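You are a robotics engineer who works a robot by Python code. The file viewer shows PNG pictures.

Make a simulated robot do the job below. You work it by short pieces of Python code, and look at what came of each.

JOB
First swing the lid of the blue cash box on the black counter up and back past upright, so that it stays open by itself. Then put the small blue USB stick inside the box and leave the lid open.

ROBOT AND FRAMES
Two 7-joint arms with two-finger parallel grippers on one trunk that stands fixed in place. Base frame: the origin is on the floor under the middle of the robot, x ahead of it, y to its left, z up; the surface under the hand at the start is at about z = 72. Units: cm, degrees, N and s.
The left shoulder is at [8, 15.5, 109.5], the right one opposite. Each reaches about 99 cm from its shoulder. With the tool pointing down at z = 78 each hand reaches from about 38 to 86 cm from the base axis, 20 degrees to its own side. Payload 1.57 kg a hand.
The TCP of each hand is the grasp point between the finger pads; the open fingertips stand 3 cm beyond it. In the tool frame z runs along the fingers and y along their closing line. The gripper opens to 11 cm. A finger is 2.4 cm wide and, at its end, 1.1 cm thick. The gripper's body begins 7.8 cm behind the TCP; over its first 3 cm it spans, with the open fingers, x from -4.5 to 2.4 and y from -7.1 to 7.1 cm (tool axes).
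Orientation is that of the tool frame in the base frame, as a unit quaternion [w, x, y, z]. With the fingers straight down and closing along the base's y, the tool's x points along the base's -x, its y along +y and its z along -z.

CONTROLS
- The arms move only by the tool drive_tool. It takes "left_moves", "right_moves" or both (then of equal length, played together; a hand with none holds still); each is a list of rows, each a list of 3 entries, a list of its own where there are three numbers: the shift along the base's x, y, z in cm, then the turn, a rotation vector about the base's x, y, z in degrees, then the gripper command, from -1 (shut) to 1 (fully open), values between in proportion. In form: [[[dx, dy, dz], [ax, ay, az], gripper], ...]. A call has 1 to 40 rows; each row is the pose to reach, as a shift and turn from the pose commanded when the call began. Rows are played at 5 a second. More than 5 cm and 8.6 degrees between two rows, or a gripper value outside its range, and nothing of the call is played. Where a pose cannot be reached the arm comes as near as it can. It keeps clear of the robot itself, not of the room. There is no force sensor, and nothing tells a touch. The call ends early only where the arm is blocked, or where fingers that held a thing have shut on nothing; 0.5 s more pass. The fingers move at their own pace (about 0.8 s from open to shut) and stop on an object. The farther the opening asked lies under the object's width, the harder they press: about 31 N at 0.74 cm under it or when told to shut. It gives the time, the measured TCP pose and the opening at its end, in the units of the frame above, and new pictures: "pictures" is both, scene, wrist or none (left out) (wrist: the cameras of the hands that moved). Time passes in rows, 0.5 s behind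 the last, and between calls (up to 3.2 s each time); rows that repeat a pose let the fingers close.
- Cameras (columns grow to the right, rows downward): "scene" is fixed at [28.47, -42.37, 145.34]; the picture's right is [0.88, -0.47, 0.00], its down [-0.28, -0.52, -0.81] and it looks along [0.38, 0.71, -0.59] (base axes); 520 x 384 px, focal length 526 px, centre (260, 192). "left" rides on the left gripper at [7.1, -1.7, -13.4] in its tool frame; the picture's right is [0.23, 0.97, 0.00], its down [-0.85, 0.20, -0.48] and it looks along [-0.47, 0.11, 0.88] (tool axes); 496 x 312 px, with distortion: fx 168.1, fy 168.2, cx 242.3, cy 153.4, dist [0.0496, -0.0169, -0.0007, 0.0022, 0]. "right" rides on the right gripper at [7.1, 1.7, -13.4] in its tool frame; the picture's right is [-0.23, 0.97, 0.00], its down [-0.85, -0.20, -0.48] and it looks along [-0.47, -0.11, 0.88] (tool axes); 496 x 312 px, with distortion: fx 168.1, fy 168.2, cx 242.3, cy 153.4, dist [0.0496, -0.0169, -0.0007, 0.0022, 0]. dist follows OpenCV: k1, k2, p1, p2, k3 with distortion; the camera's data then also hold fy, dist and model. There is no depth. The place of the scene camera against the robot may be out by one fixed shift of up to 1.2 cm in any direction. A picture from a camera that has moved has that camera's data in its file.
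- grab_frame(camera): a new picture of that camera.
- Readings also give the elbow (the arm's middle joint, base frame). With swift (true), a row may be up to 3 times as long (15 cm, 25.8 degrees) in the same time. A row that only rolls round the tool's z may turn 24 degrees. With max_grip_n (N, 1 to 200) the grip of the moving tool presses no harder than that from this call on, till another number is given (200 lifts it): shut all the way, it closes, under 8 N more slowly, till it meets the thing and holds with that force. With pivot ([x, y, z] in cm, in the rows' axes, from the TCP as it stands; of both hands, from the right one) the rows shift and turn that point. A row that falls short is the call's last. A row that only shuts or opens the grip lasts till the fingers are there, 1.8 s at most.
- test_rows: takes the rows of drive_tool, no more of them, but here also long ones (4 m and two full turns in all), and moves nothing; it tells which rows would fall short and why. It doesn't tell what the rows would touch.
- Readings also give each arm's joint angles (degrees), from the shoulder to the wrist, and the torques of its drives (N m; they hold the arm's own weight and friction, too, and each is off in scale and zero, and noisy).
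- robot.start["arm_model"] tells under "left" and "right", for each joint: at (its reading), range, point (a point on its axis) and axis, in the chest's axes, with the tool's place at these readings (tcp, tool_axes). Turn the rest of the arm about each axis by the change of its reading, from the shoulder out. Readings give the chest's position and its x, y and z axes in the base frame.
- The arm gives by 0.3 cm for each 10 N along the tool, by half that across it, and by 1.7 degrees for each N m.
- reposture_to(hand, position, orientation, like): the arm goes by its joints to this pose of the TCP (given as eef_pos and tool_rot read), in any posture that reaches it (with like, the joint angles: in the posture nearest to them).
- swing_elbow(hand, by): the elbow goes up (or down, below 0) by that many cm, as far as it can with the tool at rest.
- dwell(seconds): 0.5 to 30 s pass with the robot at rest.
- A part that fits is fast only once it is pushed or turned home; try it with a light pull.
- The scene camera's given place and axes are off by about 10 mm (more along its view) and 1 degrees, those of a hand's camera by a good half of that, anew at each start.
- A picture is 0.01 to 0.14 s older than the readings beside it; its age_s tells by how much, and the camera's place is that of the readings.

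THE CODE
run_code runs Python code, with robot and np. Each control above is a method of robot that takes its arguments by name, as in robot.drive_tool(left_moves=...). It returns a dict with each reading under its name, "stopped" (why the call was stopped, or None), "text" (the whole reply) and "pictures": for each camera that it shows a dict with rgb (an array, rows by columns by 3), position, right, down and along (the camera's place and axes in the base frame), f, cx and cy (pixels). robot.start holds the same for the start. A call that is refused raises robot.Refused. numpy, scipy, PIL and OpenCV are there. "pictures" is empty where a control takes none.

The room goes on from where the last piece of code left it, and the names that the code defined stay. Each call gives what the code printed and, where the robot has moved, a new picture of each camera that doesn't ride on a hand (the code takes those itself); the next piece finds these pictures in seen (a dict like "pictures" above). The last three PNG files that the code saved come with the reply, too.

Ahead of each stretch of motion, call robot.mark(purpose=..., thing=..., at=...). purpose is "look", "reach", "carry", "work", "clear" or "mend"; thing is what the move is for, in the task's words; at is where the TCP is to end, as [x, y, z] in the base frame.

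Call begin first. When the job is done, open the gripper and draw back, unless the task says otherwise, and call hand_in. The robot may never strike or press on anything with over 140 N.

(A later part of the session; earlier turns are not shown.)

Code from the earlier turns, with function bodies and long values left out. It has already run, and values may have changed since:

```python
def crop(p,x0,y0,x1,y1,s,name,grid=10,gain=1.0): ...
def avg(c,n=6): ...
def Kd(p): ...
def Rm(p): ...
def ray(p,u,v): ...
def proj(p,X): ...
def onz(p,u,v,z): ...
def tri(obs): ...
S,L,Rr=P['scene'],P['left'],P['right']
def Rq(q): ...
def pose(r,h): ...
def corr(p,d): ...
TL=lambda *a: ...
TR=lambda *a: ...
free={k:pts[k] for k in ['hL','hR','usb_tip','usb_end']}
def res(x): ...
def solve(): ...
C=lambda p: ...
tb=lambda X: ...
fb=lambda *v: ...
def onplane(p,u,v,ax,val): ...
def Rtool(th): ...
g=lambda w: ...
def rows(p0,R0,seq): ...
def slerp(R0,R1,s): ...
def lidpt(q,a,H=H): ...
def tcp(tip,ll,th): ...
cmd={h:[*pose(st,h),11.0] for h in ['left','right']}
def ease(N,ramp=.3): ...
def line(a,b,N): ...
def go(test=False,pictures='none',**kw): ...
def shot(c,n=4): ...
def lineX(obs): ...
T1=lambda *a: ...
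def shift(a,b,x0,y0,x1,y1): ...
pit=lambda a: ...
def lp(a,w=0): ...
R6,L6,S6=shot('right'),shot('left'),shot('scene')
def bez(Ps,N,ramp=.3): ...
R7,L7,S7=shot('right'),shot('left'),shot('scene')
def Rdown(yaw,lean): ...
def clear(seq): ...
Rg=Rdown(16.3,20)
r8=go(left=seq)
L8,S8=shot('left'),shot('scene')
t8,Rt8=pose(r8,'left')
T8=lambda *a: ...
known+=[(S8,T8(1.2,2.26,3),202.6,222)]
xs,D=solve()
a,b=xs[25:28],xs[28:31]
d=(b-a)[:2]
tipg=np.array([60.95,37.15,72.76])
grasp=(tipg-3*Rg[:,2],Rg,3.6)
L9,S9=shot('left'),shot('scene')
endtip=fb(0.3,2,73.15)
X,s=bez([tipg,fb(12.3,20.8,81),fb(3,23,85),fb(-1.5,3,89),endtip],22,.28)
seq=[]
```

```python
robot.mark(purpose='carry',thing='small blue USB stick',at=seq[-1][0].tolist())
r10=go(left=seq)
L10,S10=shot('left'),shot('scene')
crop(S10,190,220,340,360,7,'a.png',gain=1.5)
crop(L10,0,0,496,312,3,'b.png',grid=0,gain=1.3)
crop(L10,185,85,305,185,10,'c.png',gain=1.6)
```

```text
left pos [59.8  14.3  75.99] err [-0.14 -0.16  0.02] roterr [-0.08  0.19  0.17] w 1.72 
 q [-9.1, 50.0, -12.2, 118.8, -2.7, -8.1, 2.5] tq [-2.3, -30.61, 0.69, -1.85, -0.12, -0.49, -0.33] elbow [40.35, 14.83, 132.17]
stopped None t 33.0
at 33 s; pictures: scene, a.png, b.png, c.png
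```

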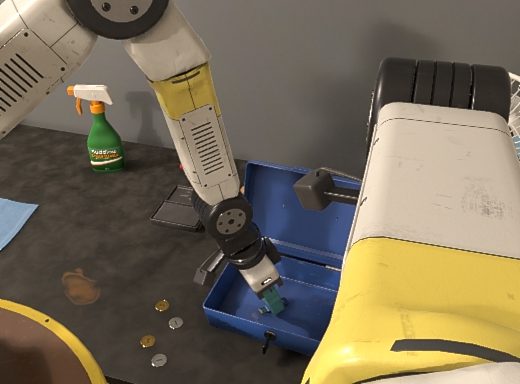

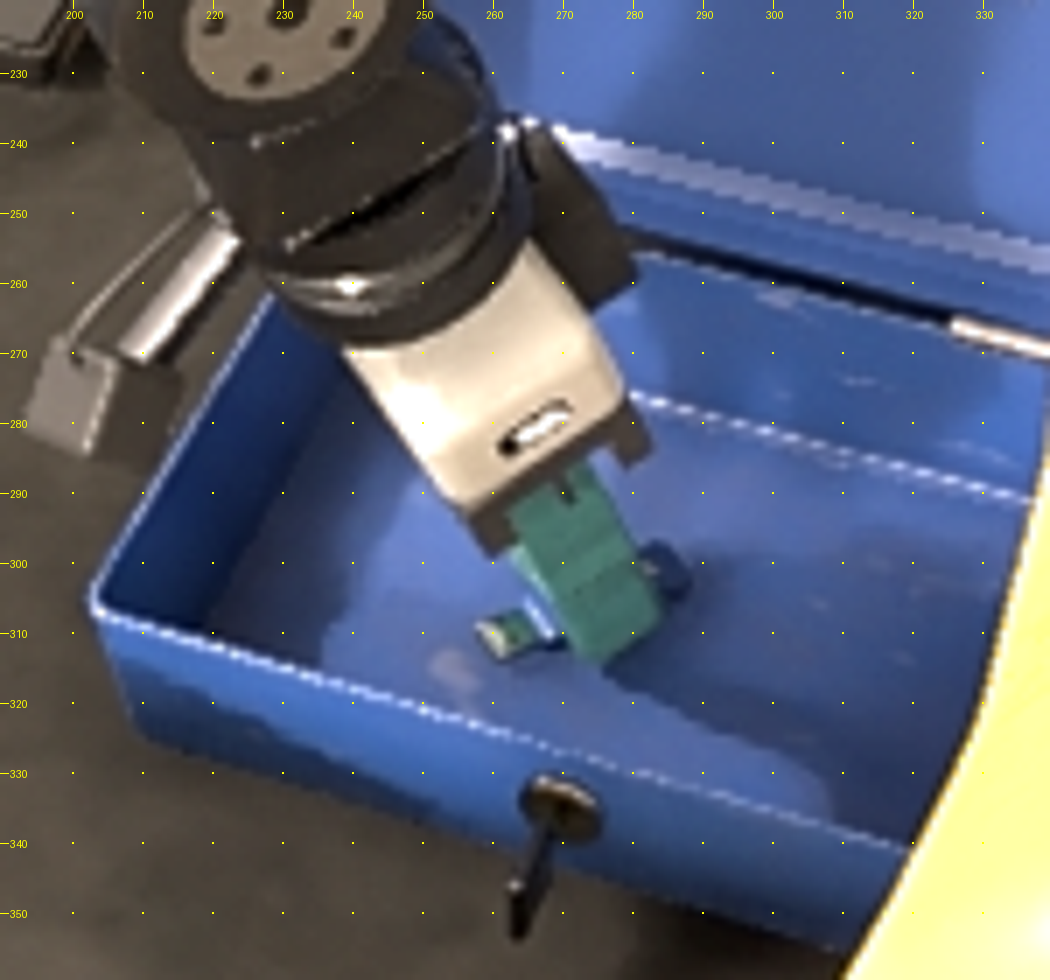

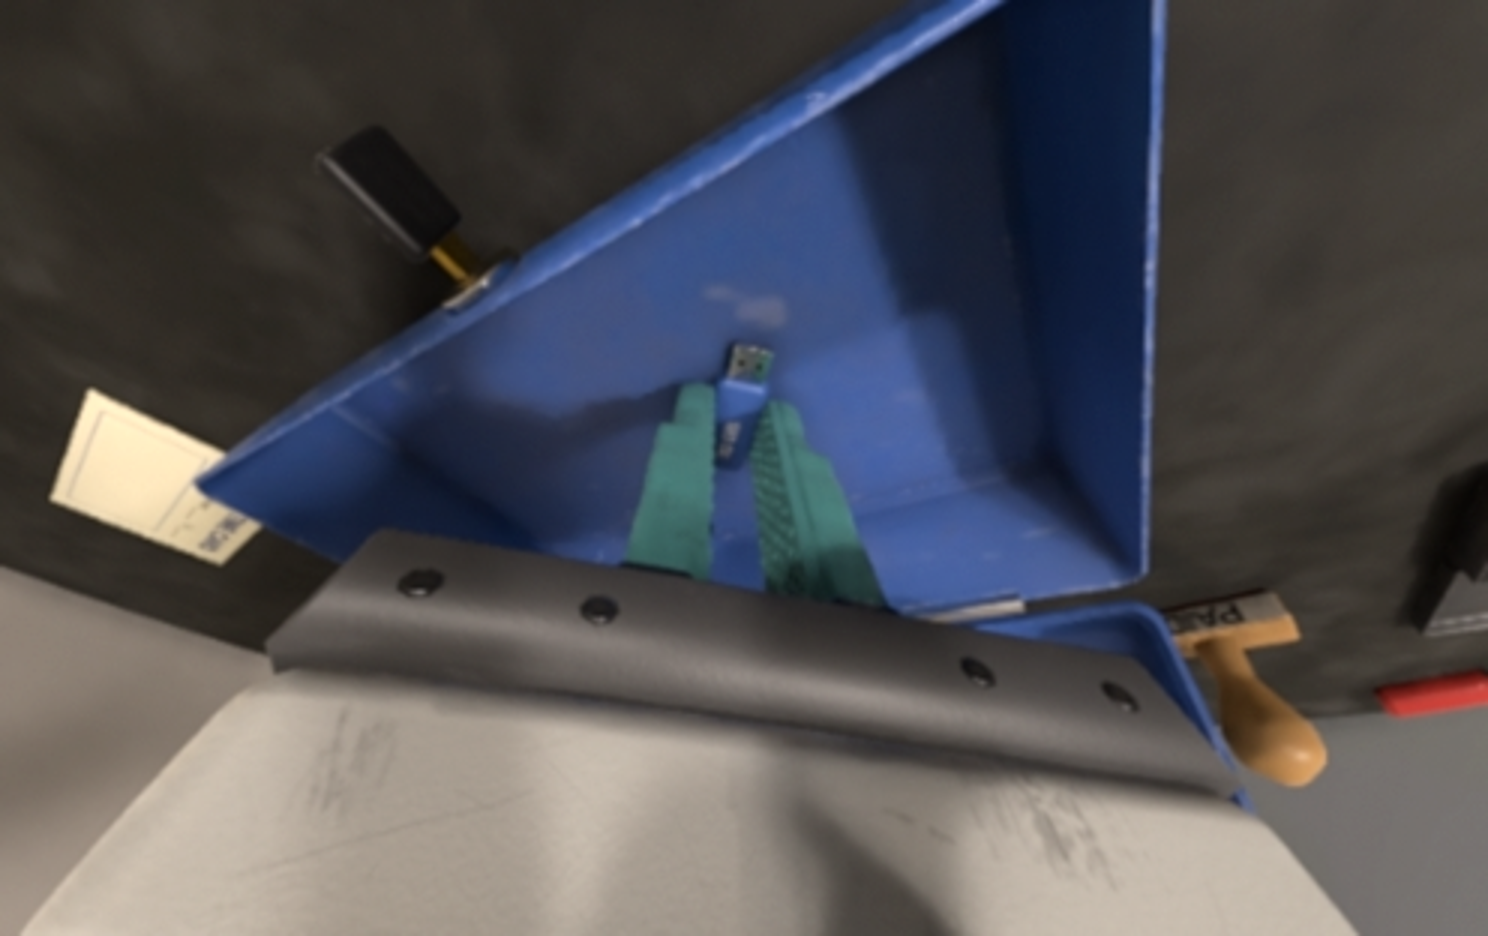

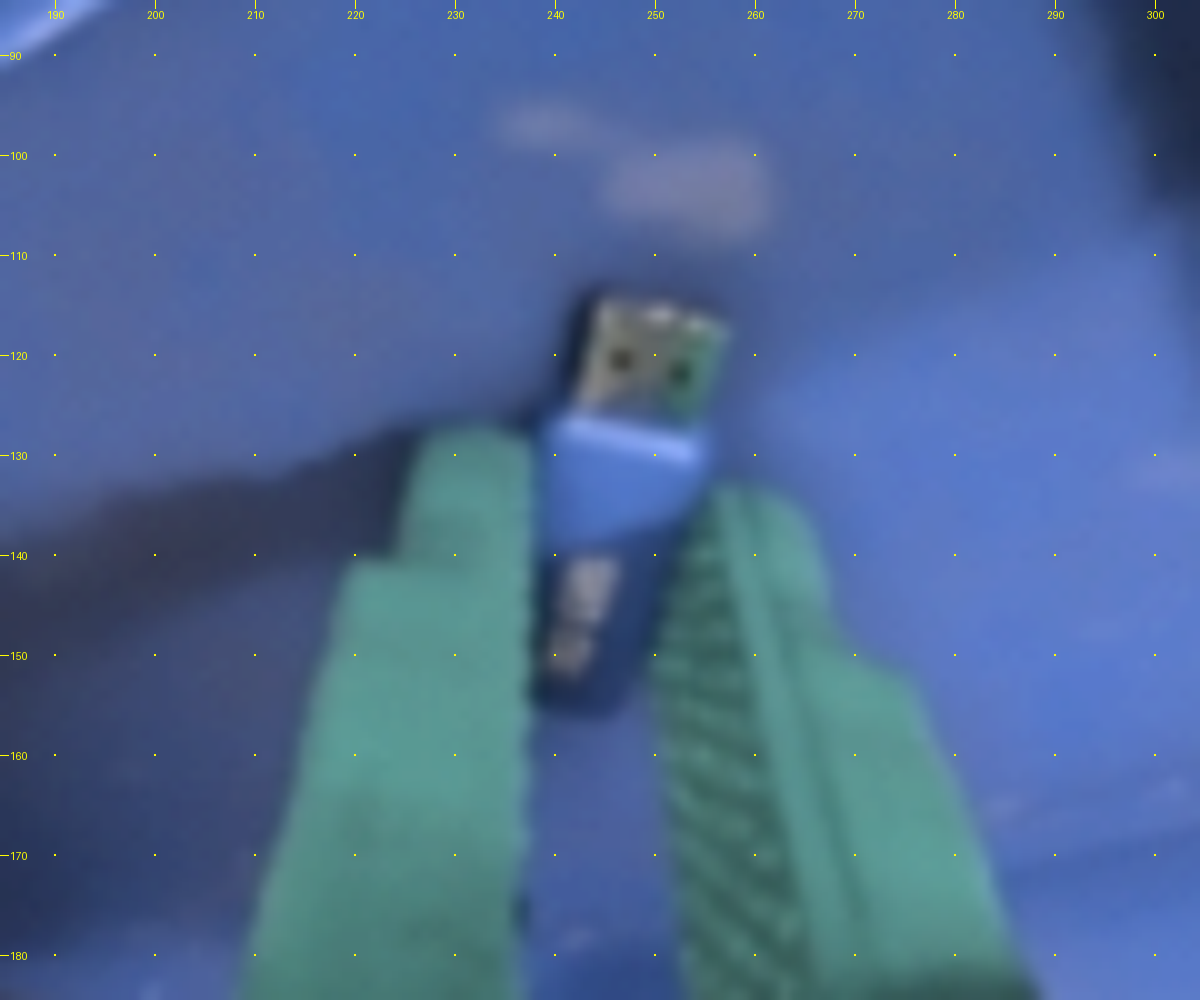

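```python
p,R,_=cmd['left']; end=np.array([48,27,102.])
X,s=bez([p,p-12*R[:,2],p-20*R[:,2],end],14)
seq=[(p,R,4.5)]
for x,si in zip(X,s):
    u=np.clip((si-.2)/.8,0,1); seq.append((x,Rdown(-1.7+8*u,20-16*u),4.5+6.5*u))
print(clear(seq))
robot.mark(purpose='clear',thing='small blue USB stick',at=end.tolist())
r11=go(left=seq)
L11,S11=shot('left'),shot('scene')
print('lid shift',shift(S7,S11,238,155,285,245),'box shift',shift(S,S11,258,328,282,358))
crop(S11,140,140,380,384,4,'a.png',gain=1.4,grid=0)
crop(L11,0,0,496,312,3,'b.png',grid=0,gain=1.3)
```

```text
[4.8, 5.0, 5.5, 5.9, 6.6, 7.9, 9.0, 9.9, 10.5, 11.3, 12.5, 13.8, 14.7, 15.2, 15.4]
left pos [ 47.8   26.89 101.94] err [-0.2  -0.11 -0.06] roterr [ 0.02 -0.13 -0.22] w 10.9 
 q [-11.1, 9.7, -25.9, 121.8, -6.0, 43.1, -4.3] tq [-0.97, -17.32, 1.77, -5.46, -0.14, -0.22, -0.25] elbow [18.18, 21.02, 147.35]
stopped None t 36.8
lid shift [ 0.03 -0.03] box shift [-0.39  0.13]
at 37 s; pictures: scene, a.png, b.png
```

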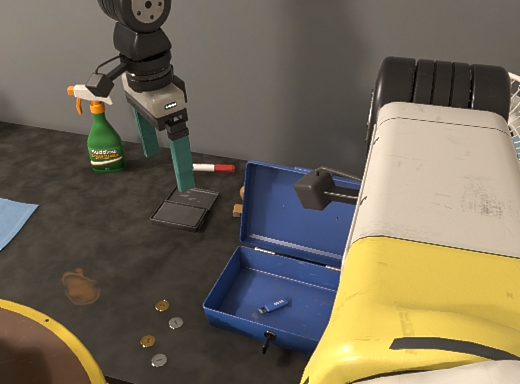

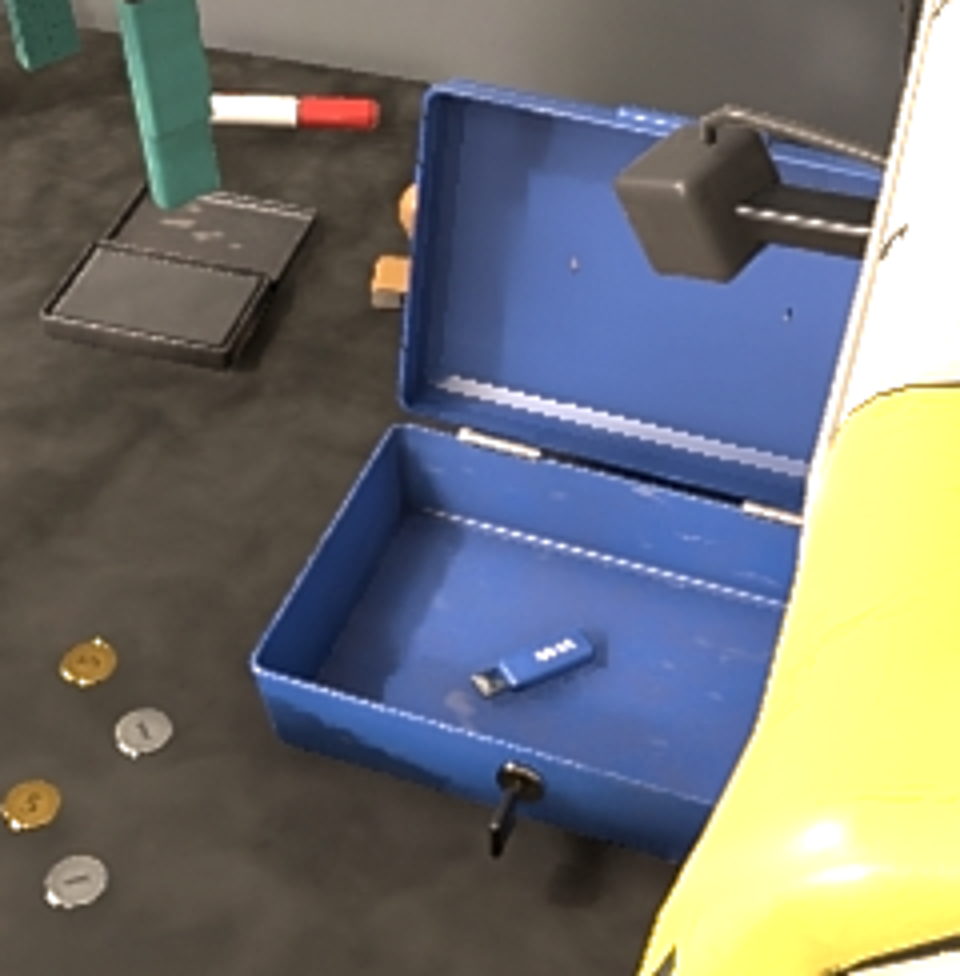

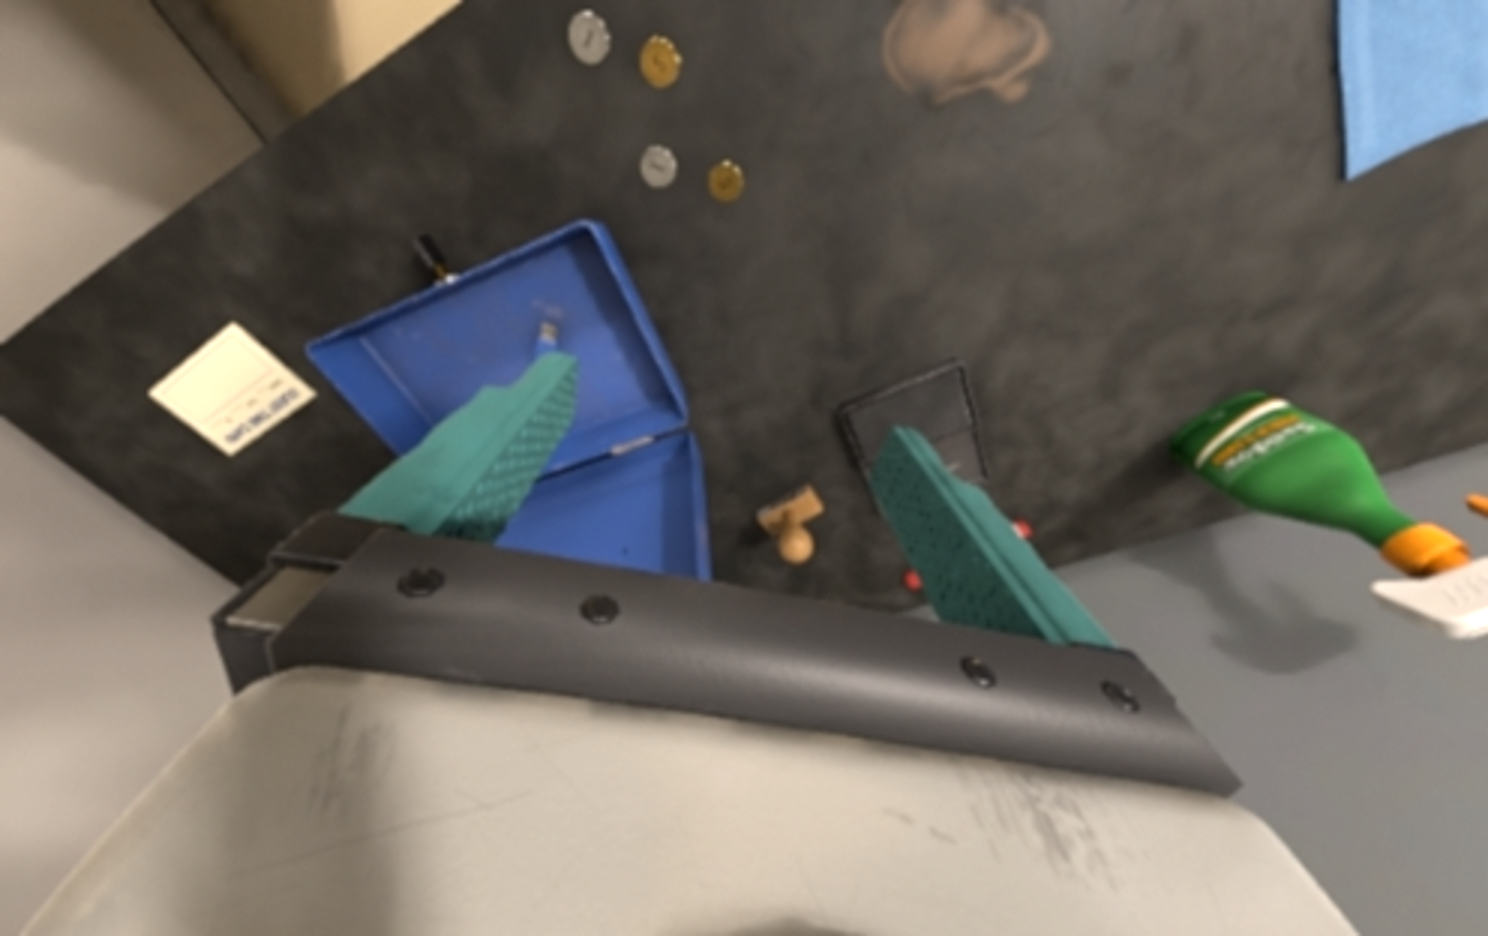

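Request:
hand_in()

```text
Handed in.
```

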